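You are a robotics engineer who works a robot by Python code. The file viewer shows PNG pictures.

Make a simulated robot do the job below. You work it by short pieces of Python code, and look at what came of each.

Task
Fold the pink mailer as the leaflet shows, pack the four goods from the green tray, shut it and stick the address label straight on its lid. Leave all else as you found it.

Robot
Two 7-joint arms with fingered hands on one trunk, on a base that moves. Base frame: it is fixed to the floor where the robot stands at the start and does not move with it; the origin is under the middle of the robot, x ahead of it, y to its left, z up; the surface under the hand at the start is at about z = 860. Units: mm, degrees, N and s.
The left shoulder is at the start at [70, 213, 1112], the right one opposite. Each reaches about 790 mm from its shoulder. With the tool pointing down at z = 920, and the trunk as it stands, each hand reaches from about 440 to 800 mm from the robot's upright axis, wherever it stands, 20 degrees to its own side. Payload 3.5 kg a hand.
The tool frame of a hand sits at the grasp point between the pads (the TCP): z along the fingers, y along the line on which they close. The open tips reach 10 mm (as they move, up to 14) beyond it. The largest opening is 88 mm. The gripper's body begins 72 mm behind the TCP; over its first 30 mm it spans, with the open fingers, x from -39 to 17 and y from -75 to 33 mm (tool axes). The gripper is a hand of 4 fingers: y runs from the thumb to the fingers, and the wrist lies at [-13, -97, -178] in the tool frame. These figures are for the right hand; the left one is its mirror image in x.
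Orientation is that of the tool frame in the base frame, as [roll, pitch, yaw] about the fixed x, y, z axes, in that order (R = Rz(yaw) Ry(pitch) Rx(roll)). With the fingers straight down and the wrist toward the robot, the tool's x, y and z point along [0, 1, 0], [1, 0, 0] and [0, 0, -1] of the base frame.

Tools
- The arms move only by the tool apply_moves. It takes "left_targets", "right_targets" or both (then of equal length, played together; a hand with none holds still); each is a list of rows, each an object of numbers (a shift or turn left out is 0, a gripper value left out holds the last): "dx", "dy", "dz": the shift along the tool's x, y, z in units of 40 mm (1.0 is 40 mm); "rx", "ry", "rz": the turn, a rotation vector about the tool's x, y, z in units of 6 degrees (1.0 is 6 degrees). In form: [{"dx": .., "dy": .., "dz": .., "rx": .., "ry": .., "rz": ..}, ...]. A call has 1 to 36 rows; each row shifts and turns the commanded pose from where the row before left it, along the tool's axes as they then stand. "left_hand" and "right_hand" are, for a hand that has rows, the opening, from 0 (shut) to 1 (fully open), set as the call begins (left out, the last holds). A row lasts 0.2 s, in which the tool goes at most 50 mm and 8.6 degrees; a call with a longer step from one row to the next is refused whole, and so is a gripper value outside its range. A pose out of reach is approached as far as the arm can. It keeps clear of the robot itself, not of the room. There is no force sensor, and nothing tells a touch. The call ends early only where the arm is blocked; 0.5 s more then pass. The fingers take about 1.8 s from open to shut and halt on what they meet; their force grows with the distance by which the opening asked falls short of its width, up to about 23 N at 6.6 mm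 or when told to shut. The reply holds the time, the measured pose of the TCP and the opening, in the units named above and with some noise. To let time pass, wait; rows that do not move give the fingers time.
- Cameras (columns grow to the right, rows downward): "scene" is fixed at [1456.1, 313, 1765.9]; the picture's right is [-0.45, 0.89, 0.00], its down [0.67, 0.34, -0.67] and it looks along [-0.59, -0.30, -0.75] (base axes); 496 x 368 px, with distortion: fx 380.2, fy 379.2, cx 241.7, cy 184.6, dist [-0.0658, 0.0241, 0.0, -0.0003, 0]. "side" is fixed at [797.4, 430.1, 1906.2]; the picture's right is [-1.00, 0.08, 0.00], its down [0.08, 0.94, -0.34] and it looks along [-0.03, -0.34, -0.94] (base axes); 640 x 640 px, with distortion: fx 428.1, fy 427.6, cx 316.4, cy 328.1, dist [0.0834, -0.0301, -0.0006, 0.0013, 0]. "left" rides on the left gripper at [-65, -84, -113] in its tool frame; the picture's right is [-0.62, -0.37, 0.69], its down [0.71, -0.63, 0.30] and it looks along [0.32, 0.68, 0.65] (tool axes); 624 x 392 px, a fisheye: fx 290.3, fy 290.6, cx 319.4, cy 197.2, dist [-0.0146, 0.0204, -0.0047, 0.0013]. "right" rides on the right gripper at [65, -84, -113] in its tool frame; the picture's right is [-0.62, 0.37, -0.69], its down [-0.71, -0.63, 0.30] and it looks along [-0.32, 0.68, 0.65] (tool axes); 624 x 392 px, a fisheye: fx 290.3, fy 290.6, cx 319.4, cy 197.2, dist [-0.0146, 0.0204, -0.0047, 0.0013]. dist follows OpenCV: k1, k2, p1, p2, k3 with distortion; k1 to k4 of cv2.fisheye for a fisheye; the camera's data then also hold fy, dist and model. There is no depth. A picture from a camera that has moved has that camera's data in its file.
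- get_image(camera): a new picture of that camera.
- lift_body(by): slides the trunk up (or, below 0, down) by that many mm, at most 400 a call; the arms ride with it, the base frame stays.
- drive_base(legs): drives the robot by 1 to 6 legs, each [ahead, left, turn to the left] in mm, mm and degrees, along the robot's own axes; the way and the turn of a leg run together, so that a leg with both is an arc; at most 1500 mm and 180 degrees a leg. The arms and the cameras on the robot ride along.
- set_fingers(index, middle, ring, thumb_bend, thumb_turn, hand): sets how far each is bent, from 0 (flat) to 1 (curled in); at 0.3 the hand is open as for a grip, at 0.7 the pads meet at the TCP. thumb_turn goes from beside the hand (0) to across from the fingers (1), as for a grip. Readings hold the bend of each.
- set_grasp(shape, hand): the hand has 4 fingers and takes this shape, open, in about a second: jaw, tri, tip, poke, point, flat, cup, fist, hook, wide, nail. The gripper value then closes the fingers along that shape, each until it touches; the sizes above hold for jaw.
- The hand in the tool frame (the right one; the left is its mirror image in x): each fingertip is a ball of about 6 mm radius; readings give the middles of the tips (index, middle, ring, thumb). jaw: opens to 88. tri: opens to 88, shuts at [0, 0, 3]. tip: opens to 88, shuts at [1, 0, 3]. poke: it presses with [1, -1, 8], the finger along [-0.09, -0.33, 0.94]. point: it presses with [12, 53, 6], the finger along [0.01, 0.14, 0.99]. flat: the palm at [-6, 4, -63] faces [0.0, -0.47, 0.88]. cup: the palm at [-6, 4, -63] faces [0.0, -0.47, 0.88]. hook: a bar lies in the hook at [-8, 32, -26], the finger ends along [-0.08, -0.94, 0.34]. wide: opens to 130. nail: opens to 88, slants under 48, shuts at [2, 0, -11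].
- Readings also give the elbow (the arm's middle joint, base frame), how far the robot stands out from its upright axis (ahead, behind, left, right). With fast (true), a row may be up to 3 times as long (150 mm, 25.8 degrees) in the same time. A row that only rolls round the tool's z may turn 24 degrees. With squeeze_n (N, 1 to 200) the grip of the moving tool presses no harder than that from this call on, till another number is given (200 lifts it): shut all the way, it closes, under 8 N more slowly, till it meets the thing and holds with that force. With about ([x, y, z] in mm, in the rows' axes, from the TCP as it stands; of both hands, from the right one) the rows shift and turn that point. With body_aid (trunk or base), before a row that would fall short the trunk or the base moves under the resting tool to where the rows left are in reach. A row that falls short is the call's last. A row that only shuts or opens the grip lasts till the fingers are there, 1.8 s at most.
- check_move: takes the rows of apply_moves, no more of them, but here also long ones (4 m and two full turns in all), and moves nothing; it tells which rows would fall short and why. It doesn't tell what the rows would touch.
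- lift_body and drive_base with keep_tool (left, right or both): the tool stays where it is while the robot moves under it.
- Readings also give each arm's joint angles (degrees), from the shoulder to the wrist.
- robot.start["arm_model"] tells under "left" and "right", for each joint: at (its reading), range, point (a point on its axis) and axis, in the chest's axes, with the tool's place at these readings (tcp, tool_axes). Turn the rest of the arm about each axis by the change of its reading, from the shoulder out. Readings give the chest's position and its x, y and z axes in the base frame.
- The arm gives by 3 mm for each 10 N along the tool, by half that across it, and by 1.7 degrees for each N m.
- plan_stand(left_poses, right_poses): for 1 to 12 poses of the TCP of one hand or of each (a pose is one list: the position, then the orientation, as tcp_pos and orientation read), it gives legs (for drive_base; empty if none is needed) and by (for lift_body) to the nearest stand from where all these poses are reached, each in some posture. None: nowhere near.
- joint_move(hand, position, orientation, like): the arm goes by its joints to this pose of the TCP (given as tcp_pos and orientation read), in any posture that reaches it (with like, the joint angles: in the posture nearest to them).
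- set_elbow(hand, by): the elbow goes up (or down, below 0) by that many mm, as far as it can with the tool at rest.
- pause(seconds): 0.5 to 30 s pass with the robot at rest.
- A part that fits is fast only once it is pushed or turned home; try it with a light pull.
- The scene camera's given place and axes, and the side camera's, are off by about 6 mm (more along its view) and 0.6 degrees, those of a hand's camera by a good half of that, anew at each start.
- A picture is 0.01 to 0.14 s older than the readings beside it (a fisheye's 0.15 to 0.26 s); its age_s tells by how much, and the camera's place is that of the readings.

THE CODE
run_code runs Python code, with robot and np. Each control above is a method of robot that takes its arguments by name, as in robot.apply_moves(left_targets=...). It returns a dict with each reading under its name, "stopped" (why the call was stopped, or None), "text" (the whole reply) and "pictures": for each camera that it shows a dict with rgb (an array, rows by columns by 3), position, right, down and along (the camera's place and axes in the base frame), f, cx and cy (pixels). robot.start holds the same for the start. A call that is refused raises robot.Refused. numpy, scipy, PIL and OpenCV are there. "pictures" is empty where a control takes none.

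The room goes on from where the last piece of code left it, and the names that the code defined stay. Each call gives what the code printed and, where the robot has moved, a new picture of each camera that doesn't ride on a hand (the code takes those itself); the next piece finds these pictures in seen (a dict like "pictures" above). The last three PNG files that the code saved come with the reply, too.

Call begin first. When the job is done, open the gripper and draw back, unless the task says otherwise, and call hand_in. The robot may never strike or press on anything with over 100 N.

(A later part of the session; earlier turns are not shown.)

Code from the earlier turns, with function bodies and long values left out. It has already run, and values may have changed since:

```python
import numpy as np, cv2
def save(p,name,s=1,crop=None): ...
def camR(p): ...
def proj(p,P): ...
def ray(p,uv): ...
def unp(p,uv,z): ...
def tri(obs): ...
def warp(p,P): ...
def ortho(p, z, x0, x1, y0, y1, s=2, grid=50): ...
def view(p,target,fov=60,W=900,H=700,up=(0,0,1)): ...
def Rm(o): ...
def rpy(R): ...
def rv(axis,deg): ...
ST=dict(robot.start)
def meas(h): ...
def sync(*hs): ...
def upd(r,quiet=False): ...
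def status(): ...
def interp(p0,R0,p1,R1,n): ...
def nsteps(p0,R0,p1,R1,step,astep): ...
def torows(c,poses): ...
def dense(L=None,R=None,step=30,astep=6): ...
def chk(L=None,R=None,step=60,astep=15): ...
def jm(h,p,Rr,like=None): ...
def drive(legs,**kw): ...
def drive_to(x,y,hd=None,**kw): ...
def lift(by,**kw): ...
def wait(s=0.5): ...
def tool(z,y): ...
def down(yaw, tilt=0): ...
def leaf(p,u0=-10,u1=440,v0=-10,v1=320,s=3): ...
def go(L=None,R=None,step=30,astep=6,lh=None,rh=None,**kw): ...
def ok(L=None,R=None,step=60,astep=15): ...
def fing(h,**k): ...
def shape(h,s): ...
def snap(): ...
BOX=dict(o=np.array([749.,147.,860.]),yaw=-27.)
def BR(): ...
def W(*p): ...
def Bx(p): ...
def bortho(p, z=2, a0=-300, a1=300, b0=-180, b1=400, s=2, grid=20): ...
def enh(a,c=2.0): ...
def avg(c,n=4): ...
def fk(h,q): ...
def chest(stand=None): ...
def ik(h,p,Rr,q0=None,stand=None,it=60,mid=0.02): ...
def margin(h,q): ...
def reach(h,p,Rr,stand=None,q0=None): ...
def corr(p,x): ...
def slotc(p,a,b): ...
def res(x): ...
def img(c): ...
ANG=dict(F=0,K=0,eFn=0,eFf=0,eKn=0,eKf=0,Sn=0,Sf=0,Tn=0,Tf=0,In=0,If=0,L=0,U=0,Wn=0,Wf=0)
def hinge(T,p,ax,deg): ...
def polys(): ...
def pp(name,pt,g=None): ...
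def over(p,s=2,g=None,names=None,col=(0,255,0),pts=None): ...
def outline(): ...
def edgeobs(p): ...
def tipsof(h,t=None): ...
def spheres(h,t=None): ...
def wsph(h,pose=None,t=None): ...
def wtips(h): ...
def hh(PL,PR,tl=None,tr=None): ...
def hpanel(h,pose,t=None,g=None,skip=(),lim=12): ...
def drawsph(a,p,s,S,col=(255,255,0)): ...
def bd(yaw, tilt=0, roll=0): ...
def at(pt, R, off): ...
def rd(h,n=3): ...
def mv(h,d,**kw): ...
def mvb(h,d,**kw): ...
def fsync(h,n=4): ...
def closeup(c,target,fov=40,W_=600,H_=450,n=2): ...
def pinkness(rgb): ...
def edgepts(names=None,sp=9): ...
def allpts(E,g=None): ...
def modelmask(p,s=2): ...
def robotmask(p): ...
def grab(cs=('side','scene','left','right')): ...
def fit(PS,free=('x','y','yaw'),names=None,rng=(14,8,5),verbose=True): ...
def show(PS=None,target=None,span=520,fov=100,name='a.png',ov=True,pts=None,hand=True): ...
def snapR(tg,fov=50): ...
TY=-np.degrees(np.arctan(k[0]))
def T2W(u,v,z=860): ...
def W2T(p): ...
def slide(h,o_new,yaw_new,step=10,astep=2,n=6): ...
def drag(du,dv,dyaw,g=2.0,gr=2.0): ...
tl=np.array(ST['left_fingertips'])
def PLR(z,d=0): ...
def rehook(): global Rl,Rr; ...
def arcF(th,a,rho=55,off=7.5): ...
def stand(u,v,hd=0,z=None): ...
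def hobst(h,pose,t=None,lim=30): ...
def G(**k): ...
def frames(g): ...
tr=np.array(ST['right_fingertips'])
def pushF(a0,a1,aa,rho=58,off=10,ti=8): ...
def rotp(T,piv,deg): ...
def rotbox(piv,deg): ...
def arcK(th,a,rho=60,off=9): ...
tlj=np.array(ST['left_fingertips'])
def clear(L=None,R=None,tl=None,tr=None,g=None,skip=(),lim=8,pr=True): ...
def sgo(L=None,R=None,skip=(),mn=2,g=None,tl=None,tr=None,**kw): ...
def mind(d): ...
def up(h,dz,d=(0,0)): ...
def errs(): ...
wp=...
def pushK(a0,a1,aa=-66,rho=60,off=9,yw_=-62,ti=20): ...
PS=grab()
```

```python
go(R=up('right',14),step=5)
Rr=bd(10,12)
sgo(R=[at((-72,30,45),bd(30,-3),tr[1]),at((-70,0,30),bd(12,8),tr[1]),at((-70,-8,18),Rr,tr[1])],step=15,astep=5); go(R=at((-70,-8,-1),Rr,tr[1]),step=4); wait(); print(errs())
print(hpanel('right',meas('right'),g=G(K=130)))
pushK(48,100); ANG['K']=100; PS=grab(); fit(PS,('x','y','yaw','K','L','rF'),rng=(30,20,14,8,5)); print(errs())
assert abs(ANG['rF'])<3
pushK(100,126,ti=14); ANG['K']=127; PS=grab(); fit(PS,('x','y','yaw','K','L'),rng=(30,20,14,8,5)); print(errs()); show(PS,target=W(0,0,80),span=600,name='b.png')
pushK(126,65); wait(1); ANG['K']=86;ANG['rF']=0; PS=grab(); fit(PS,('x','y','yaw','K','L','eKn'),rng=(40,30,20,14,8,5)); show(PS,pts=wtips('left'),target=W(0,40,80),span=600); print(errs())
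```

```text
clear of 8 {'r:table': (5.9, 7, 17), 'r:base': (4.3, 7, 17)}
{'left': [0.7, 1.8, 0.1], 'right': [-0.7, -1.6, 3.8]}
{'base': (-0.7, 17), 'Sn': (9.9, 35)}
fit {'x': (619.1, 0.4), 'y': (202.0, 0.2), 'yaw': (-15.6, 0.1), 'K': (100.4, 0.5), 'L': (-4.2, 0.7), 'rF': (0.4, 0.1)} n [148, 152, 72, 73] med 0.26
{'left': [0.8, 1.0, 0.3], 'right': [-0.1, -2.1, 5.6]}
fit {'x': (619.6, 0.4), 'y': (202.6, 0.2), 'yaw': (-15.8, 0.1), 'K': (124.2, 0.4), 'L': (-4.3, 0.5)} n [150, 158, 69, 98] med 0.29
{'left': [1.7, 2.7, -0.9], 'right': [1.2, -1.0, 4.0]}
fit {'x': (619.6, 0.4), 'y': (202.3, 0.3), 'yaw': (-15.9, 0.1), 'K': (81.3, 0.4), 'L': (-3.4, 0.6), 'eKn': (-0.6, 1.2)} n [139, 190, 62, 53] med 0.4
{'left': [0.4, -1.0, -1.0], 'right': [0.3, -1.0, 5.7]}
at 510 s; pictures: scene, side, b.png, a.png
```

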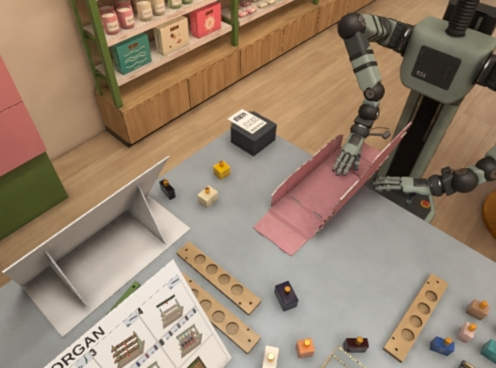

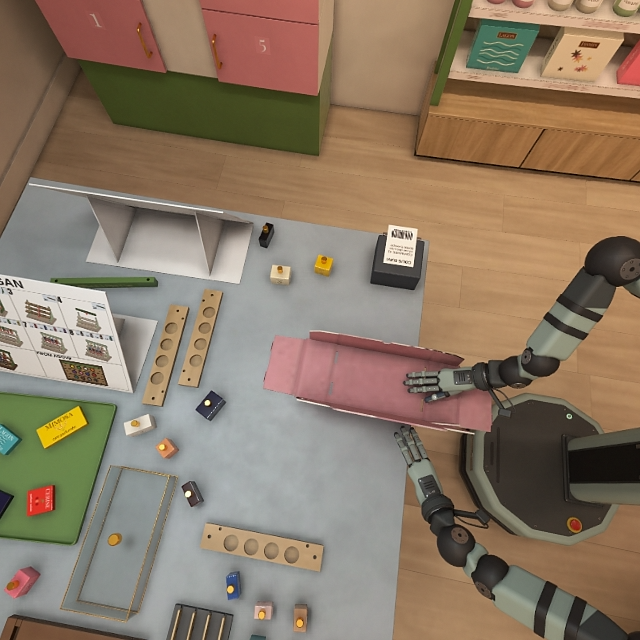

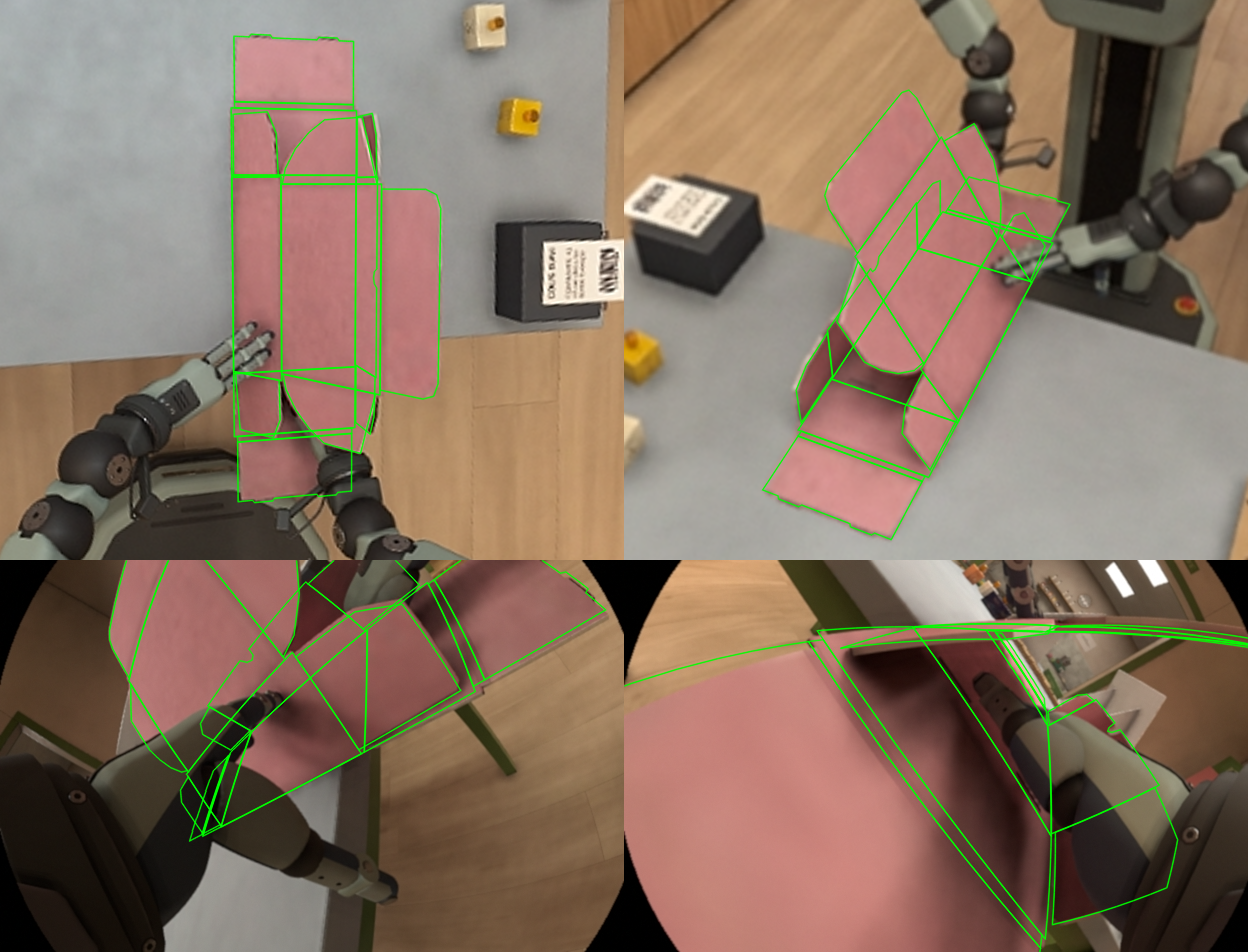

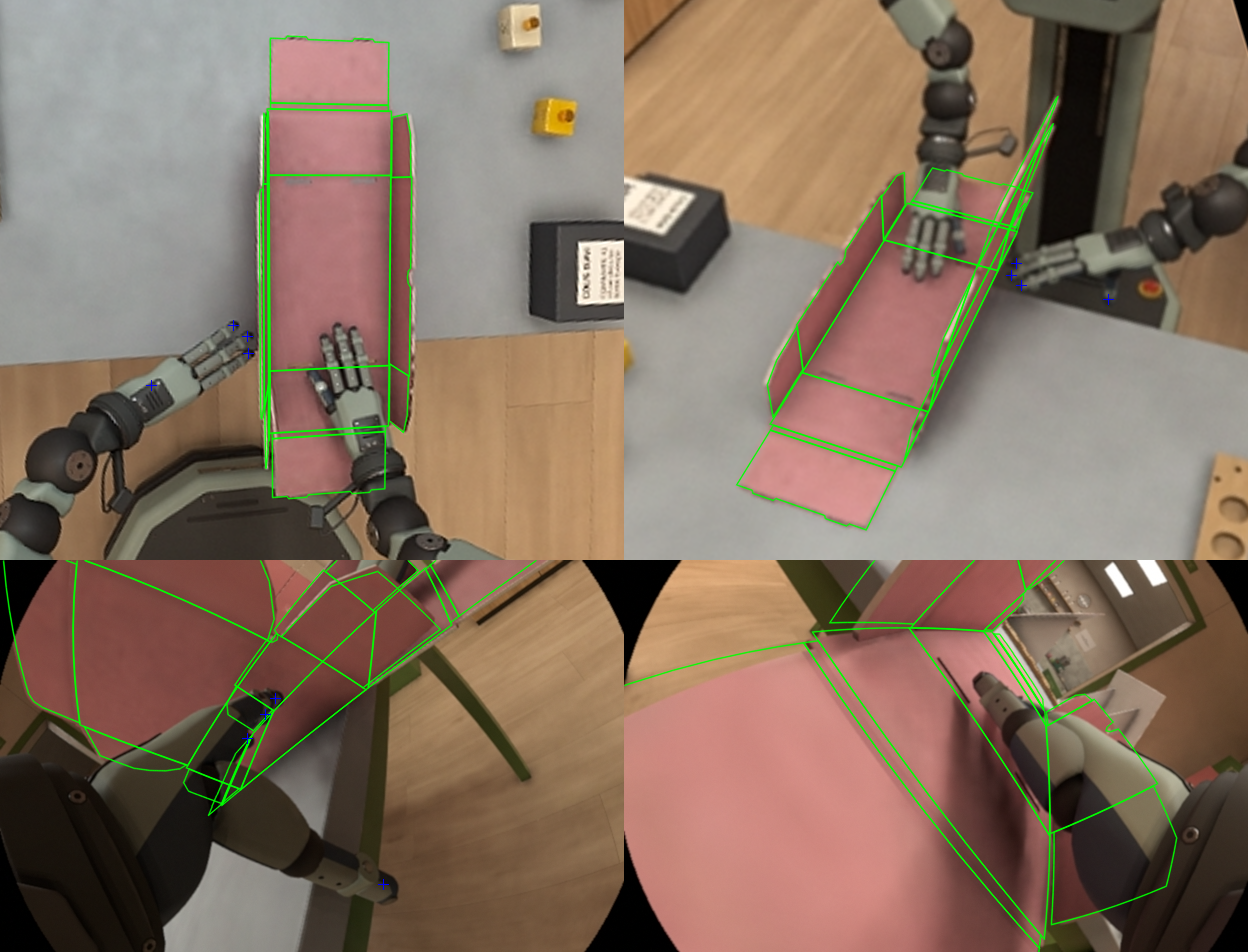

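```python
print(hpanel('right',meas('right'),g=G(K=135)))
pushK(65,134.5,ti=14); ANG['K']=133; PS=grab(); fit(PS,('x','y','yaw','K','L'),rng=(30,20,14,8,5)); print(errs())
pushK(134.5,70); wait(1); ANG['K']=89; PS=grab(); fit(PS,('x','y','yaw','K','L','U','F','eKn','eKf'),rng=(30,20,14,8,5)); show(PS,target=W(0,40,80),span=600); print(errs())
```

```text
{'base': (-0.9, 17), 'Sn': (12.0, 35)}
fit {'x': (619.7, 0.4), 'y': (201.2, 0.2), 'yaw': (-15.7, 0.1), 'K': (129.4, 0.6), 'L': (-0.4, 0.8)} n [155, 163, 61, 115] med 0.33
{'left': [1.3, -0.9, 3.0], 'right': [0.3, -1.4, 5.6]}
fit {'x': (619.1, 0.4), 'y': (201.6, 0.2), 'yaw': (-15.6, 0.1), 'K': (95.8, 0.5), 'L': (-6.5, 0.8), 'U': (2.6, 1.2), 'F': (89.1, 0.4), 'eKn': (-1.4, 1.2), 'eKf': (-0.9, 0.8)} n [170, 162, 77, 54] med 0.23
{'left': [1.5, 0.2, 0.5], 'right': [0.4, -1.4, 5.6]}
at 519 s; pictures: scene, side, a.png
```

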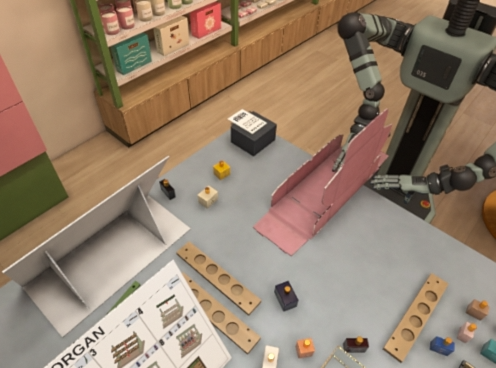

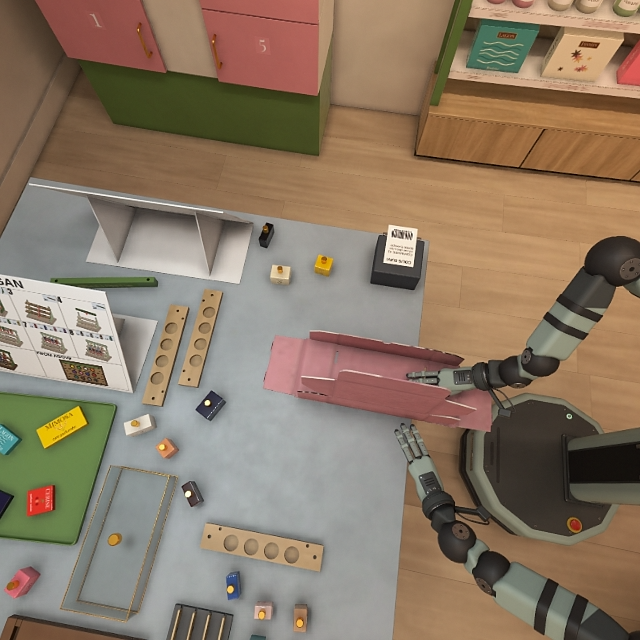

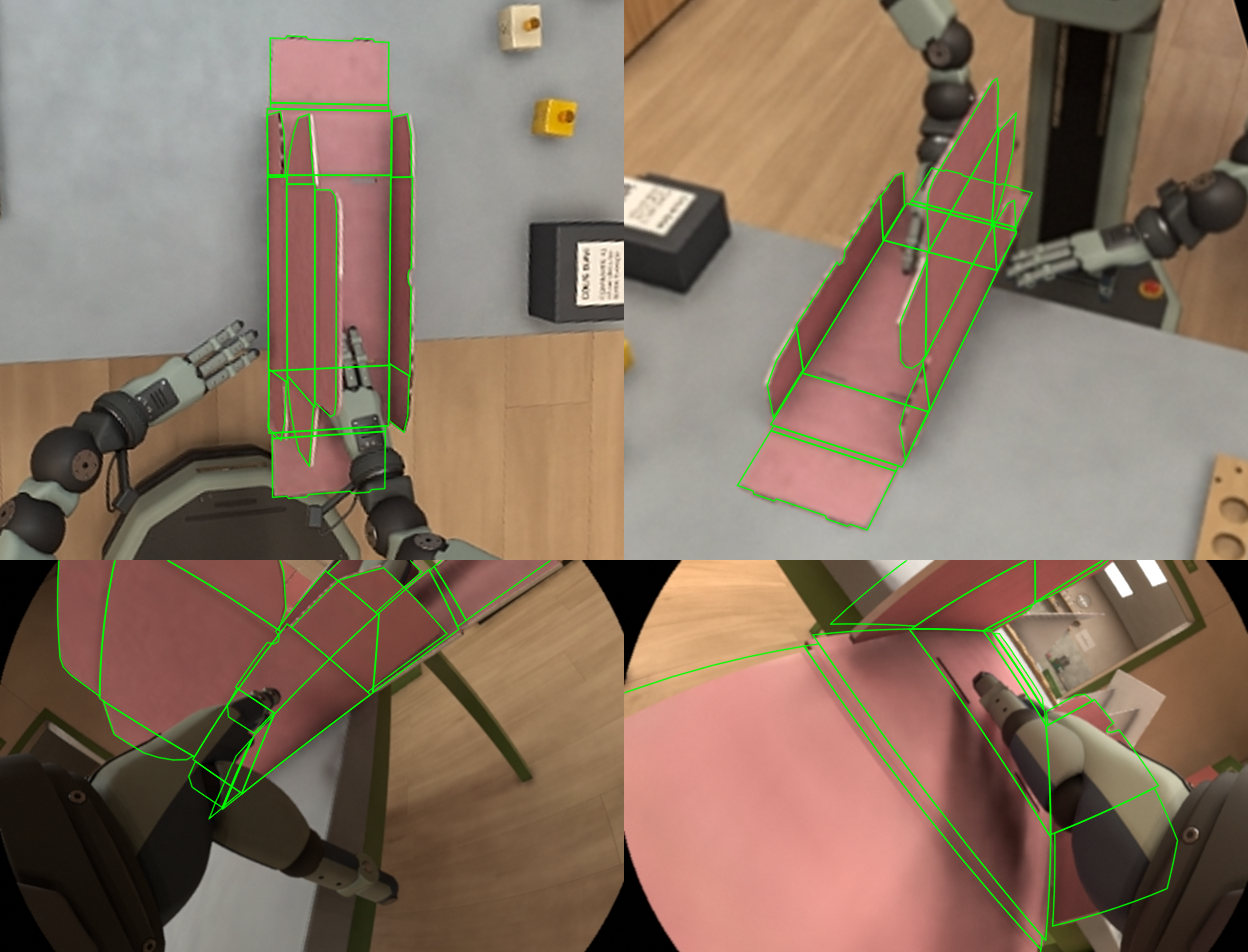

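```python
ANG.update(K=92,L=-2,U=0,eKn=6,eKf=0,F=90)
go(R=up('right',12),step=5)
sgo(R=[up('right',25,(-30,0)),up('right',110,(-120,-30))],step=20,skip=('base','table'))
sgo(L=[up('left',10,(-40,50)),up('left',170,(-80,170))],step=25)
shape('left','jaw'); shape('right','jaw'); go(L=(None,None),R=(None,None),lh=1,rh=0.55); wait(1)
def TD(yaw,tilt=0,roll=0): return down(TY+yaw,tilt)@rv([0,1,0],-roll)
G0=at((20,-76,45),bd(90,0),(0,0,0))
def xf(T,o1,y1): Rz=rv([0,0,1],y1-BOX['yaw']); return (np.array(o1)+Rz@(T[0]-BOX['o']),Rz@T[1])
way=[(548,355,0),(570,440,-10),(560,470,-45),(535,470,-75),(508,470,-90)]
for u,v,z in((-160,390,1088),(-80,400,1088),(-80,440,1130),(-40,400,1130)):
    print(u,v,z,[int(reach('right',*xf(G0,T2W(a,b),TY+c),stand(u,v,0,z))[0]) for a,b,c in way])
status()
```

```text
-160 390 1088 [-207, -294, 19, 18, 12]
-80 400 1088 [19, 23, 34, 26, 17]
-80 440 1130 [9, 27, 39, 32, 23]
-40 400 1130 [39, 32, 37, 26, 15]
left [ 527.7  578.4 1037.7] [160.    0.   12.6] gap 86.2 err [-0.6 -1.  -0.6] j [153  58  17  89   4 -54 -85] elb [ 227  821 1225]
right [345.9 235.3 945.2] [167.8   0.1  84.2] gap 50.9 err [-1.2  1.1 -0.9] j [142  17  54 140  57  27  17] elb [ 130   84 1305]
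base [-55.4, 419.1, -14.9] chest [-50.0, 419.3, 1090.4] t 530.3
at 530 s; pictures: scene, side
```

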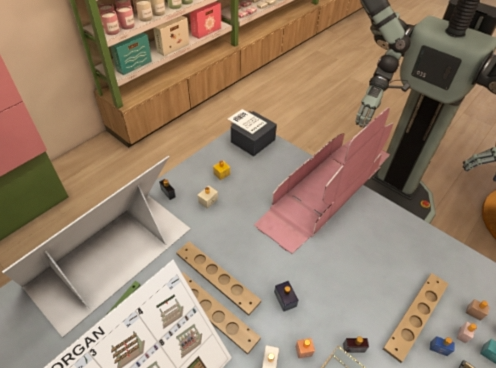

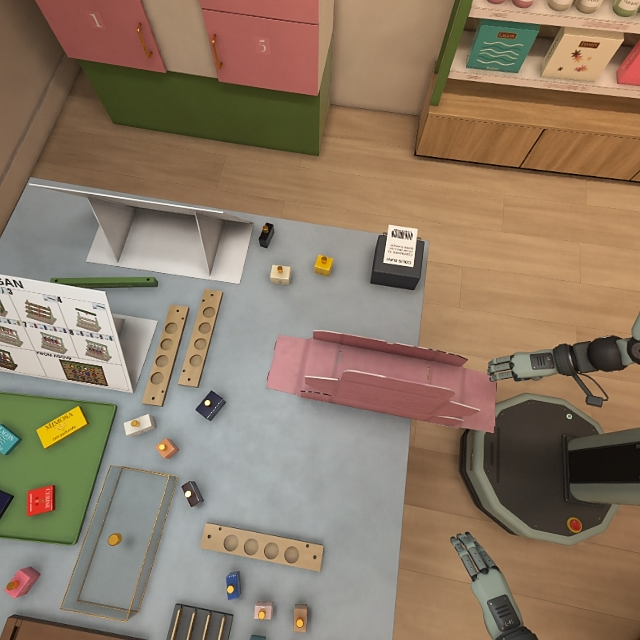

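```python
sgo(R=(T2W(330,230,1080),TD(20,10)),L=(T2W(340,640,1100),TD(-20,10)),step=30)
lift(40); b=T2W(-70,420); drive_to(b[0],b[1],TY); wait(1); fsync('left'); fsync('right')
PS=grab(); fit(PS,('x','y','yaw','K','L','F','eKn'),rng=(30,20,14,8,5)); show(PS,target=W(0,40,80),span=600); save(over(PS['right']),'b.png'); save(over(PS['left']),'c.png')
```

```text
base [40.0, 420.1, -14.8]
fit {'x': (611.0, 0.3), 'y': (202.5, 0.2), 'yaw': (-16.1, 0.1), 'K': (93.0, 0.4), 'L': (-1.6, 0.6), 'F': (89.2, 0.2), 'eKn': (2.3, 1.2)} n [191, 222, 121, 218] med 0.32
at 541 s; pictures: scene, side, a.png, b.png, c.png
```

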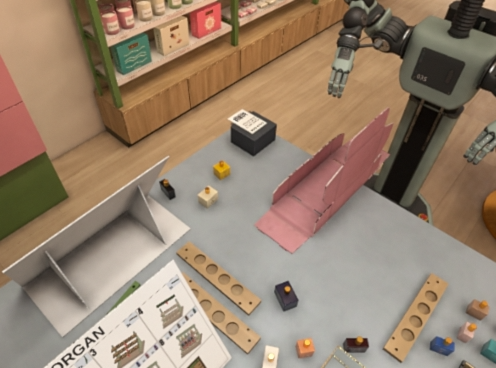

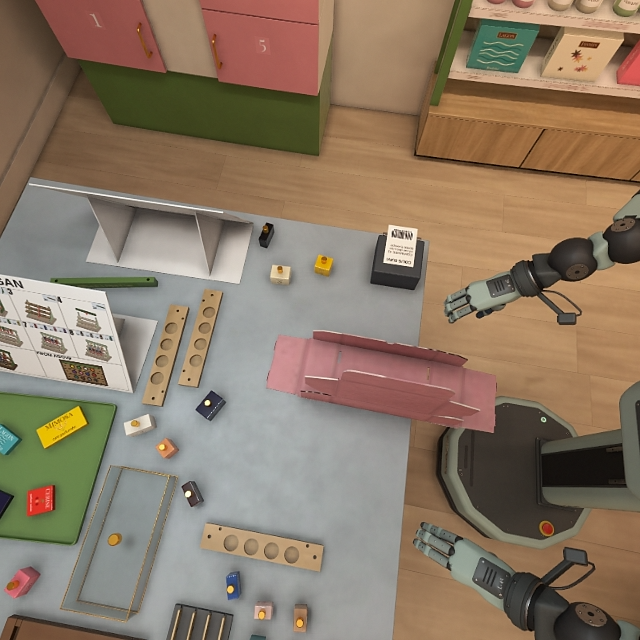

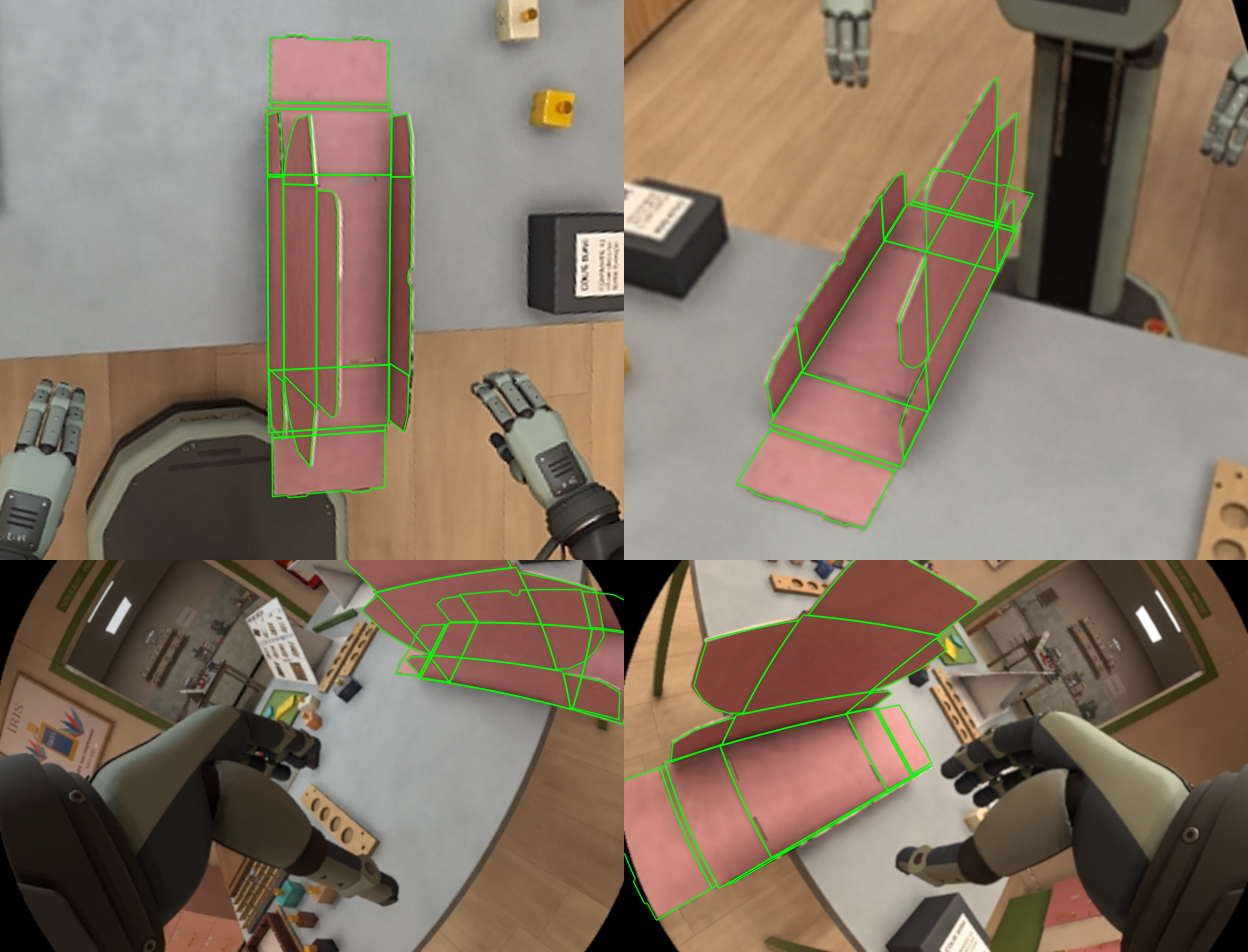

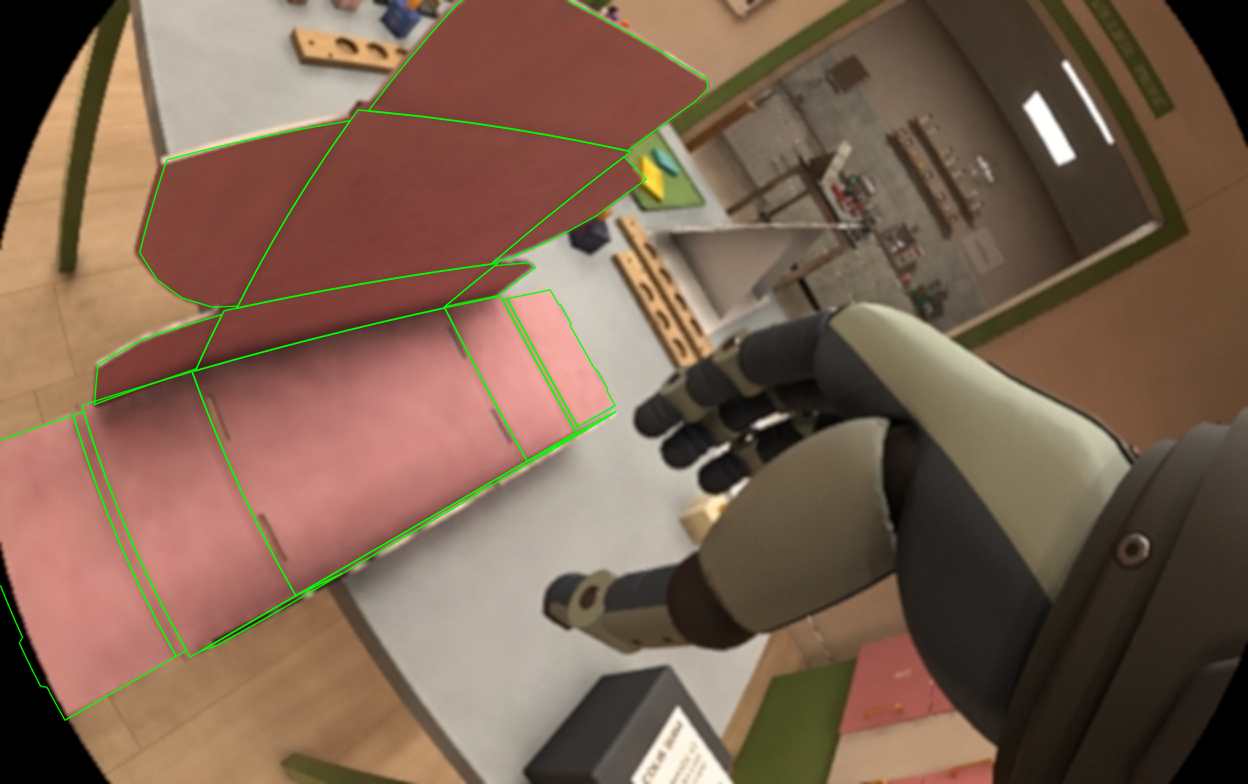

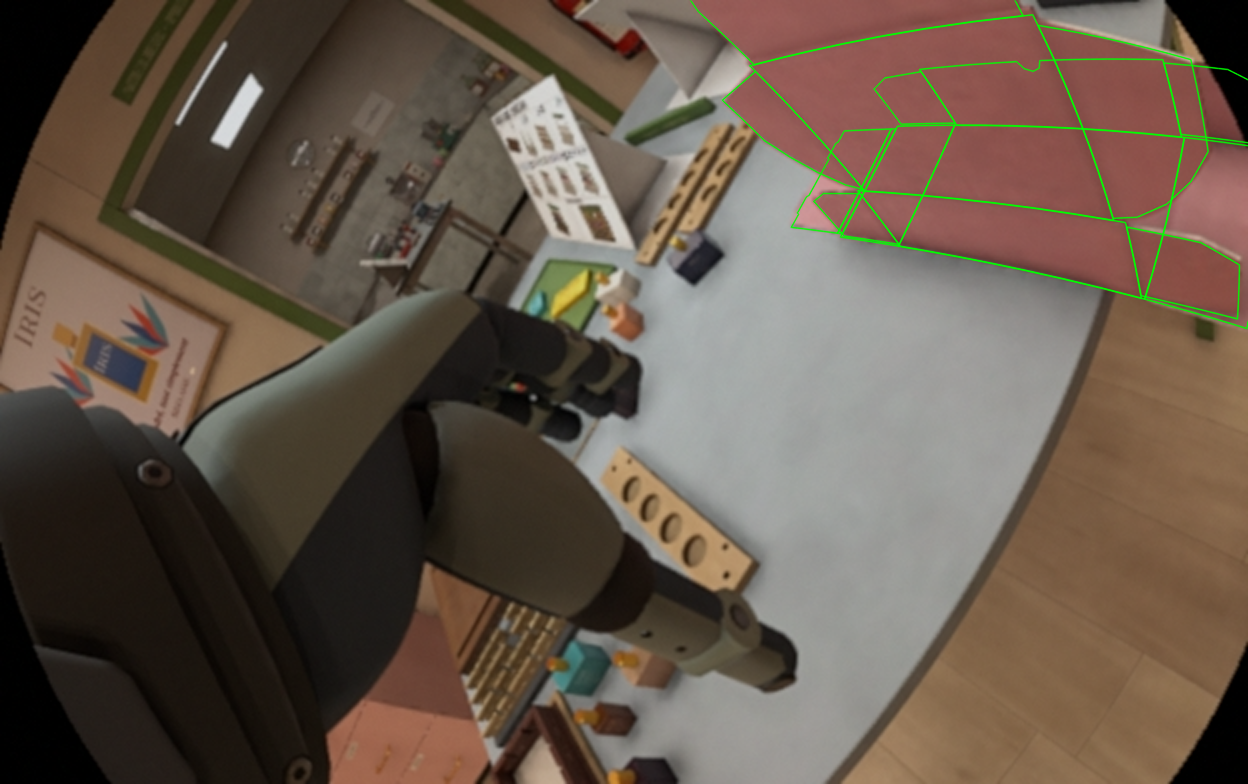

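```python
sgo(L=(T2W(300,760,1120),TD(-10,10)),step=30)
G0=at((20,-77,48),bd(90,0),(0,0,0))
sgo(R=[(G0[0]+[0,0,120],G0[1]),(G0[0]+[0,0,50],G0[1]),G0],step=25,astep=7); wait()
go(R=(None,None),rh=0,squeeze_n=12); wait(1); print(ST['right_finger_gap'],ST['right_fingertips'],errs())
PS=grab(); fit(PS,('x','y','yaw','K','F')); print(W2T(BOX['o']))
slide('right',T2W(570,440),TY-10,step=12); wait(); PS=grab(); fit(PS,('x','y','yaw','K','F'),rng=(30,20,14,8,5)); print(W2T(BOX['o']),BOX['yaw']-TY); show(PS,span=700)
```

```text
['left hand would fall short: row 3 (row 3: joint 1, 5 at its end (1 is at the shoulder); short by 32.0 mm and 2.0 degrees; another posture of the arm reaches the last pose; with body_aid the robot looks for a place from which the rows are in reach)']
Traceback (most recent call last):
  File "code64", line 2, in <module>
    sgo(L=(T2W(300,760,1120),TD(-10,10)),step=30)
    ~~~^^^^^^^^^^^^^^^^^^^^^^^^^^^^^^^^^^^^^^^^^^
RuntimeError: out of reach
at 541 s; pictures: scene, side
```

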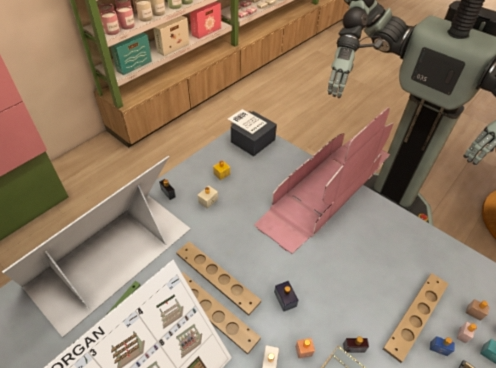

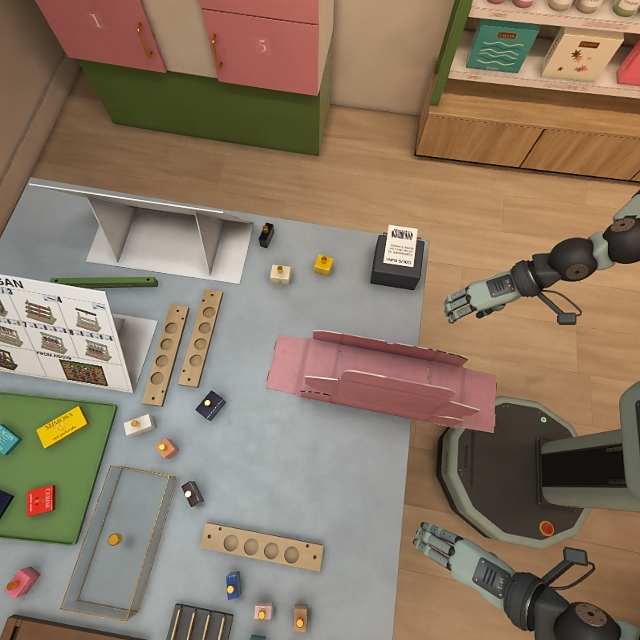

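```python
sgo(L=(T2W(400,800,1060),TD(0,20)),step=30)
G0=at((20,-77,48),bd(90,0),(0,0,0))
sgo(R=[(G0[0]+[0,0,120],G0[1]),(G0[0]+[0,0,50],G0[1]),G0],step=25,astep=7); wait()
go(R=(None,None),rh=0,squeeze_n=12); wait(1); print(ST['right_finger_gap'],ST['right_fingertips'],errs())
PS=grab(); fit(PS,('x','y','yaw','K','F')); print(W2T(BOX['o']))
slide('right',T2W(570,440),TY-10,step=12); wait(); PS=grab(); fit(PS,('x','y','yaw','K','F'),rng=(30,20,14,8,5)); print(W2T(BOX['o']),BOX['yaw']-TY); show(PS,span=700)
```

```text
0.0 [[5.8, 3.5, 3.1], [-8.9, 2.3, 3.1], [-22.7, 0.5, 0.8], [1.7, -8.0, 1.7]] {'left': [-0.7, -0.3, -0.3], 'right': [0.1, -0.7, -1.3]}
fit {'x': (620.0, 0.4), 'y': (201.6, 0.2), 'yaw': (-22.6, 0.1), 'K': (92.1, 0.2), 'F': (87.9, 0.4)} n [184, 198, 63, 66] med 0.28
[547.  354.7 860. ]
fit {'x': (667.0, 0.4), 'y': (276.9, 0.3), 'yaw': (-27.1, 0.1), 'K': (91.2, 0.2), 'F': (88.3, 0.4)} n [191, 200, 94, 67] med 0.29
[573.1 439.5 860. ] -12.154259959434748
at 555 s; pictures: scene, side, a.png
```

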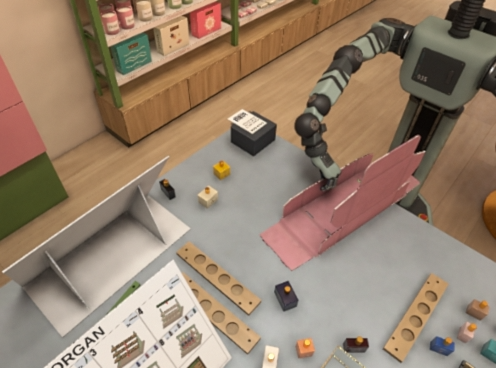

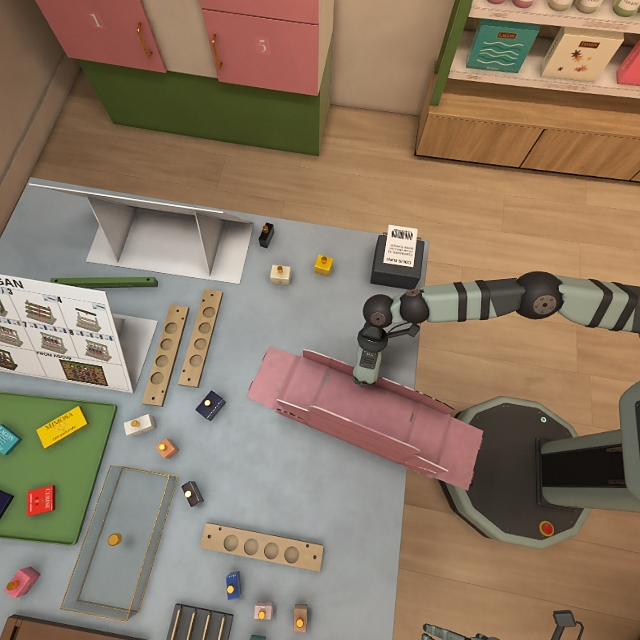

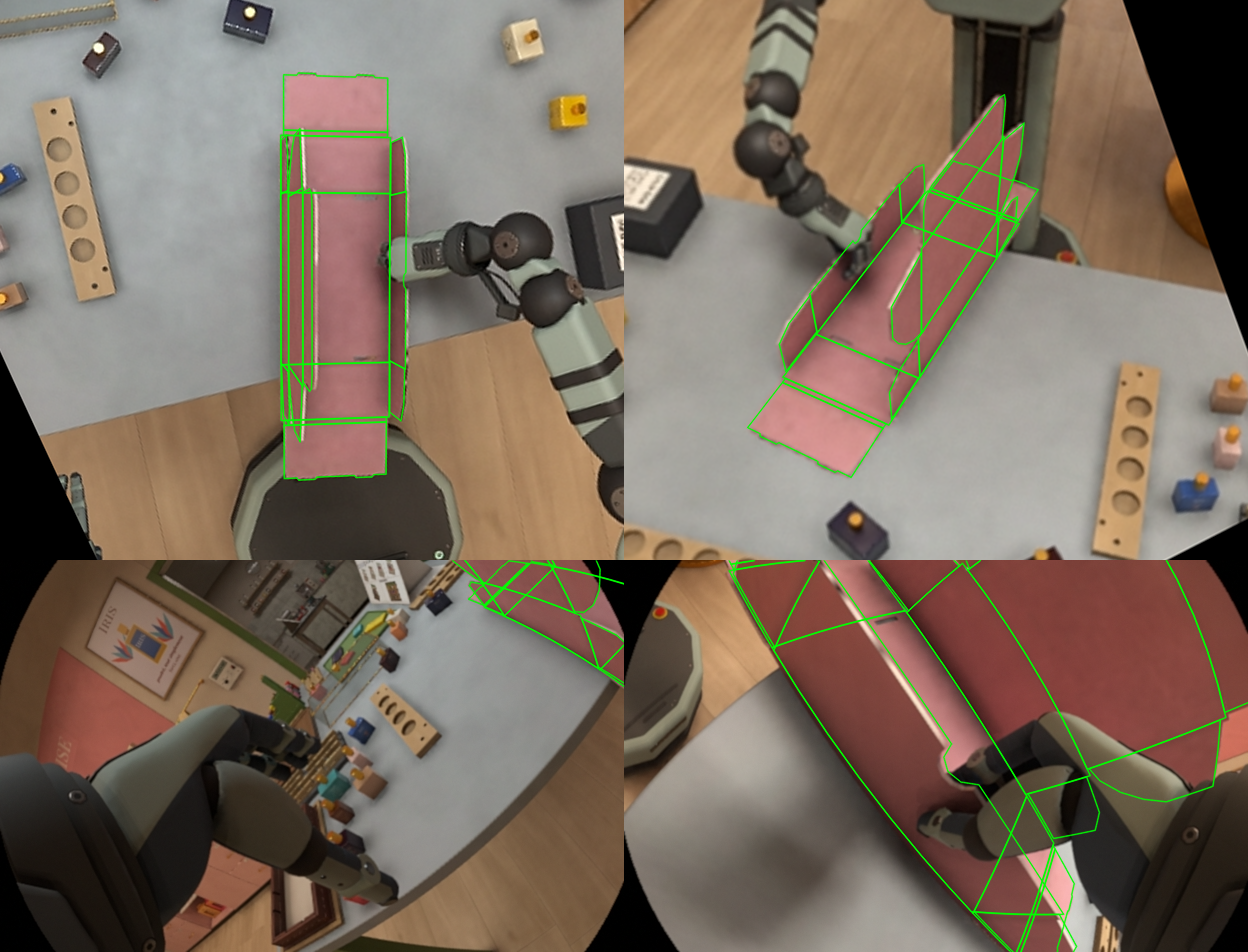

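```python
for u,v,y_ in((565,475,-45),(545,480,-72),(530,485,-90)):
    assert slide('right',T2W(u,v),TY+y_,step=12,astep=3); wait(); PS=grab(); fit(PS,('x','y','yaw','K','F'),rng=(30,20,14,8,5)); print(W2T(BOX['o']),BOX['yaw']-TY)
show(PS,span=700); status()
```

```text
fit {'x': (665.2, 0.3), 'y': (315.3, 0.3), 'yaw': (-57.4, 0.1), 'K': (90.7, 0.2), 'F': (88.5, 0.4)} n [199, 183, 59, 76] med 0.34
[561.4 476.2 860. ] -42.46431174337835
fit {'x': (650.5, 0.3), 'y': (325.2, 0.3), 'yaw': (-85.5, 0.1), 'K': (89.2, 0.2), 'F': (88.1, 0.4)} n [195, 179, 80, 92] med 0.5
[544.6 482.  860. ] -70.57575089394741
fit {'x': (636.3, 0.2), 'y': (332.7, 0.3), 'yaw': (-105.3, 0.1), 'K': (88.6, 0.1), 'F': (88.7, 0.4)} n [454, 185, 93, 92] med 0.42
[528.9 485.6 860. ] -90.30613952471707
left [ 591.5  670.  1058.9] [160.2   0.1  75. ] gap 86.0 err [-1.3  0.3 -1.1] j [165  92  47 126  70  15 -58] elb [ 260  891 1135]
right [559.1 332.4 906.8] [-179.7    0.1   79.9] gap 0.0 err [ 0.7  0.2 -1.2] j [111   0  68  92  65  17  -3] elb [ 331  153 1227]
base [39.9, 420.1, -14.8] chest [45.4, 425.0, 1129.0] t 565.5
at 565 s; pictures: scene, side, a.png
```

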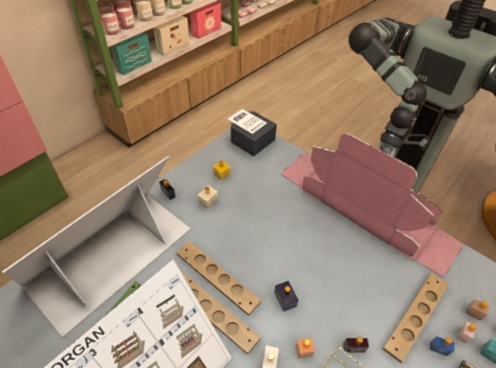

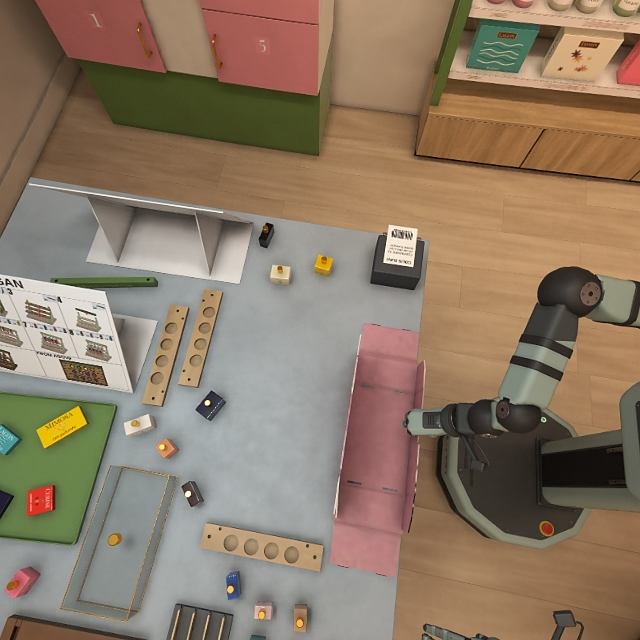

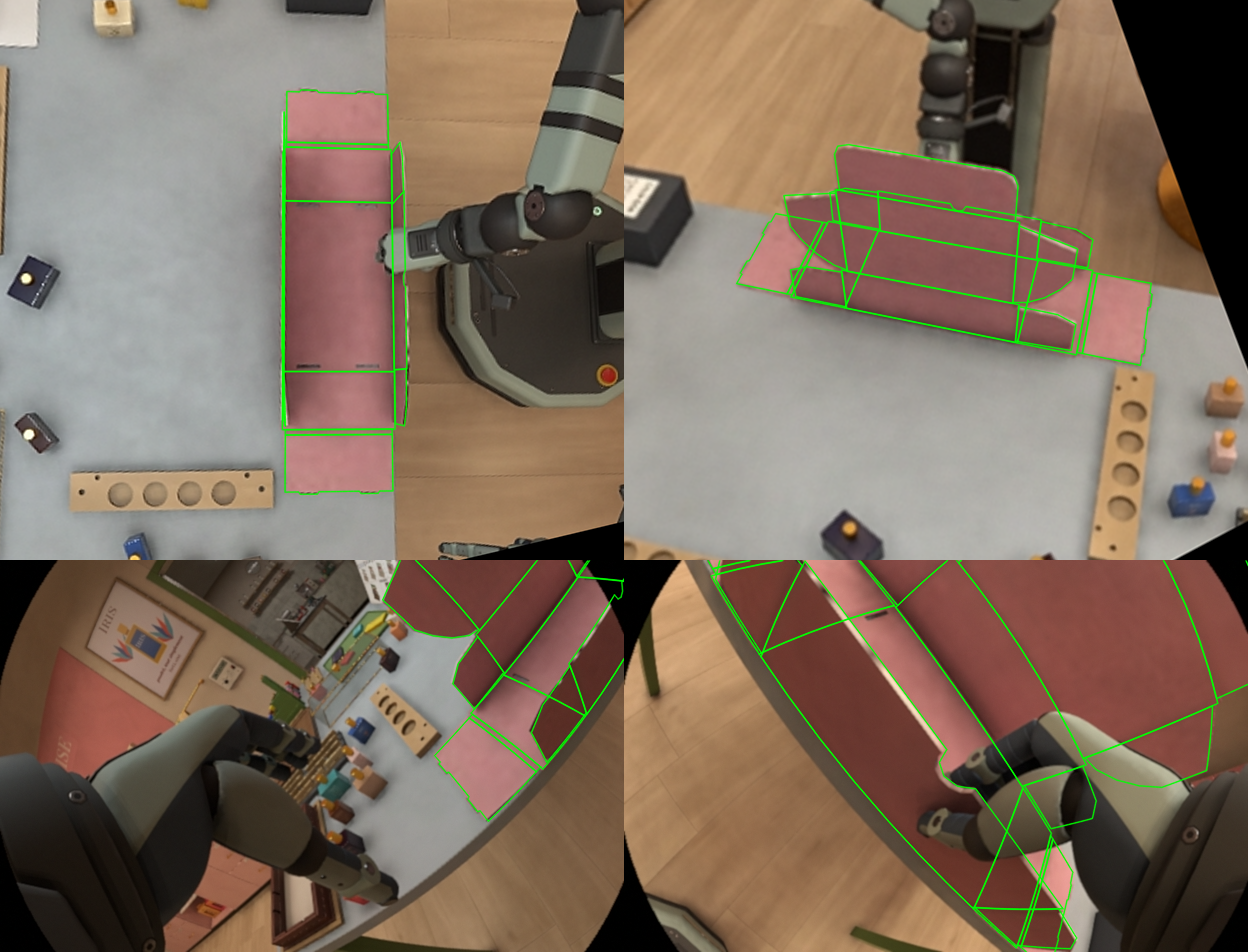

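```python
assert slide('right',T2W(508,486),TY-90,step=8); wait()
go(R=(None,None),rh=0.45,squeeze_n=200); wait(0.5)
go(R=up('right',100),step=20); sgo(R=(T2W(400,230,1050),TD(20,10)),step=30)
shape('right','flat'); b=T2W(-110,486); drive_to(b[0],b[1],TY); wait(1); fsync('left'); fsync('right'); tr=np.array(ST['right_fingertips'])
PS=grab(); fit(PS,('x','y','yaw','K','L','F'),rng=(20,14,8,5)); print(W2T(BOX['o']),BOX['yaw']-TY)
lib12=r'''
def press(h,name,pt,g,Rr,t,off=7.5,ref=1,use=(0,1,2),side=-1):
    # pose at which the leading fingertip touches the panel's outer face (side=-1) with fingertip ref near the panel point pt
    F=frames(g)[name]; n=BR()@F[:3,2]*side; P=W(pp(name,pt,g)); t=np.array(t,float)
    p=P-Rr@t[ref]; d=min((p+Rr@t[i]-P)@n for i in use)
    return (p+n*(off-d),Rr)
'''
open('lib12.py','w').write(lib12); exec(lib12)
HL=at((-20,0,2),bd(20,1.5),(0,0,8)); print(hpanel('left',HL,'jaw'),reach('left',*HL))
def earF(phi,s=1,rho=52,z=42):
    yw_=np.interp(phi,(0,130),(120,178)); h='right' if s>0 else 'left'; n='eFf' if s>0 else 'eFn'
    return press(h,n,(s*(115+rho),-76-z),G(**{n:phi}),bd(yw_ if s>0 else 180-yw_,-10),tr if s>0 else tl)
def earK(phi,s=1,rho=52,z=42):
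    yw_=np.interp(phi,(0,130),(183,150)); h='right' if s>0 else 'left'; n='eKf' if s>0 else 'eKn'
    return press(h,n,(s*(115+rho),76+z),G(**{n:phi}),bd(yw_ if s>0 else 180-yw_,-10),tr if s>0 else tl,ref=0 if phi<200 else 1)
for phi in(-15,0,30,60,90,130):
    T=earF(phi); print('F',phi,round(hh(HL,T,'jaw')),hobst('right',T),hpanel('right',T,g=G(eFf=max(phi,0))),int(reach('right',*T)[0]))
for phi in(-15,0,30,60,90,130):
    T=earK(phi); print('K',phi,round(hh(HL,T,'jaw')),hobst('right',T),hpanel('right',T,g=G(eFf=90,eKf=max(phi,0))),int(reach('right',*T)[0]))
```

```text
base [25.5, 506.0, -14.6]
fit {'x': (616.1, 0.2), 'y': (332.2, 0.2), 'yaw': (-109.0, 0.1), 'K': (88.3, 0.2), 'L': (-1.8, 0.3), 'F': (87.4, 0.3)} n [462, 188, 77, 194] med 0.46
[509.6 479.9 860. ] -94.02349225223858
{'base': (0.1, 35)} (29.524651893129832, array([101.4,   6.5,  43.3,  53.4,   8.6, -39.5, -80.9]))
F -15 164 {} {} 13
F 0 158 {} {'eFf': (1.5, 26)} 17
F 30 138 {} {'eFf': (1.5, 17)} 31
F 60 115 {} {'eFf': (1.5, 17)} 43
F 90 87 {} {'eFf': (1.5, 17)} 46
F 130 60 {} {'F': (8.2, 35), 'eFf': (1.5, 8)} 47
K -15 143 {} {'eKf': (4.6, 35)} -289
K 0 141 {} {'eKf': (-0.0, 6)} -264
K 30 130 {} {'eKf': (1.4, 7)} -17
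K 60 108 {} {'eKf': (1.5, 8)} 43
K 90 82 {} {'eKf': (1.5, 17)} 46
K 130 55 {} {'eFf': (1.4, 35), 'eKf': (1.5, 17)} 47
at 581 s; pictures: scene, side
```

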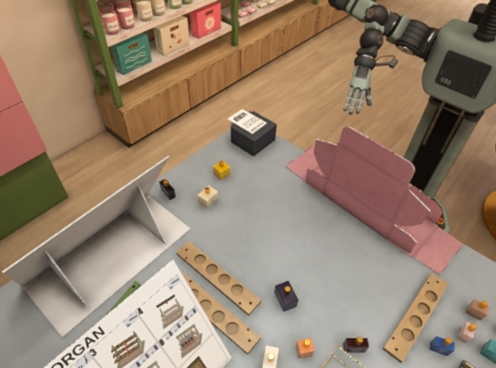

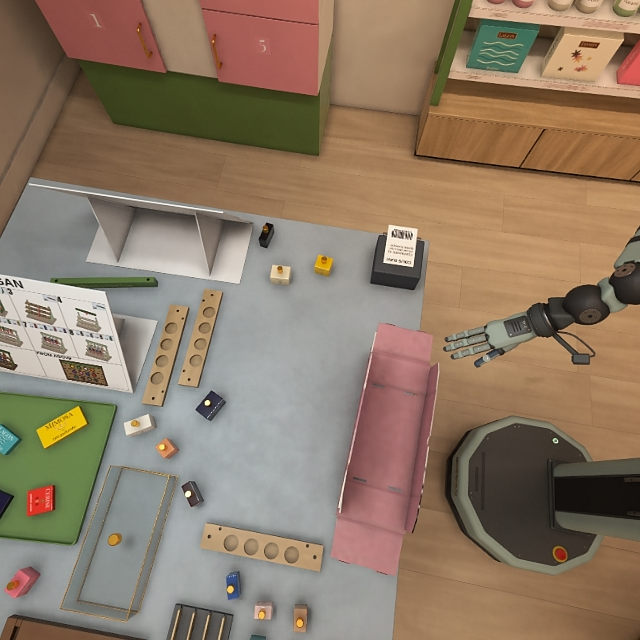

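```python
def earK(phi,s=1,rho=52,z=42):
    yw_=np.interp(phi,(0,130),(178,155)); h='right' if s>0 else 'left'; n='eKf' if s>0 else 'eKn'
    return press(h,n,(s*(115+rho),76+z),G(**{n:phi}),bd(yw_ if s>0 else 180-yw_,-10),tr if s>0 else tl,ref=0)
def earF(phi,s=1,rho=52,z=42):
    yw_=np.interp(phi,(0,130),(130,178)); h='right' if s>0 else 'left'; n='eFf' if s>0 else 'eFn'
    return press(h,n,(s*(115+rho),-76-z),G(**{n:phi}),bd(yw_ if s>0 else 180-yw_,-10),tr if s>0 else tl)
for u,v in((-60,486),(-20,486),(-60,430),(-20,430),(-60,380)):
    st=stand(u,v); print(u,v,int(reach('left',*HL,st)[0]),[int(reach('right',*f(p),st)[0]) for f in(earF,earK) for p in(-15,60,130)])
for phi in(-15,0,130):
    T=earK(phi); print('K',phi,hpanel('right',T,g=G(eKf=max(phi,0))))
print(hpanel('right',earF(130),g=G(eKf=90,eFf=130)),hpanel('right',earF(90),g=G(eKf=90,eFf=90)))
```

```text
-60 486 37 [5, 34, 45, -133, 51, 50]
-20 486 42 [-12, 24, 42, 43, 47, 46]
-60 430 44 [4, 32, 47, -4, 47, 47]
-20 430 49 [-14, 22, 42, 40, 49, 46]
-60 380 50 [6, 32, 42, 9, 42, 41]
K -15 {'eKf': (4.3, 35)}
K 0 {'eKf': (-0.4, 6)}
K 130 {'K': (11.6, 26), 'eKf': (1.5, 17)}
{'F': (8.2, 35), 'eFf': (1.5, 8)} {'eFf': (1.5, 17)}
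at 581 s; pictures: none, as the robot has not moved
```

```python
sgo(R=(T2W(360,170,1060),TD(50,0)),L=(T2W(360,760,1060),TD(-30,10)),step=30)
b=T2W(-20,470); drive_to(b[0],b[1],TY); wait(1); fsync('left'); fsync('right')
PS=grab(); fit(PS,('x','y','yaw','K','L','F'))
def hold(h,a=20,b=0,yaw=20,z=-2.5,hz=110):
    s=1 if h=='right' else -1; R_=bd(180-yaw if s>0 else yaw,1.5); k=h[0].upper()
    sgo(**{k:[at((s*a,b-10,hz),R_,(0,0,8)),at((s*a,b,50),R_,(0,0,8)),at((s*a,b,12),R_,(0,0,8))]},step=25)
    go(**{k:at((s*a,b,z),R_,(0,0,8))},step=4); wait(); print('hold',errs()[h],Bx(wtips(h))[:,2])
hold('left')
T=earK(-18); sgo(R=[(T[0]+BR()@np.array([70,-10,70]),T[1]),(T[0]+BR()@np.array([50,0,0]),T[1]),T],step=25); wait()
PS=grab(); fit(PS,('x','y','yaw','K','eKf')); show(PS,pts=wtips('right'),target=W(80,0,40),span=450)
```

```text
base [98.9, 454.7, -15.2]
fit {'x': (617.1, 0.1), 'y': (332.4, 0.2), 'yaw': (-109.0, 0.0), 'K': (89.0, 0.2), 'L': (-2.5, 0.3), 'F': (86.6, 0.4)} n [444, 191, 176, 163] med 0.39
hold [-0.2, -0.4, 5.6] [10.6  9.8 13.   8.1]
clear of 21 {'r:eKf': (2.8, 20, 35)}
fit {'x': (616.9, 0.2), 'y': (331.0, 0.3), 'yaw': (-108.9, 0.1), 'K': (89.2, 0.1), 'eKf': (0.3, 0.5)} n [397, 155, 37, 61] med 0.43
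at 601 s; pictures: scene, side, a.png
```

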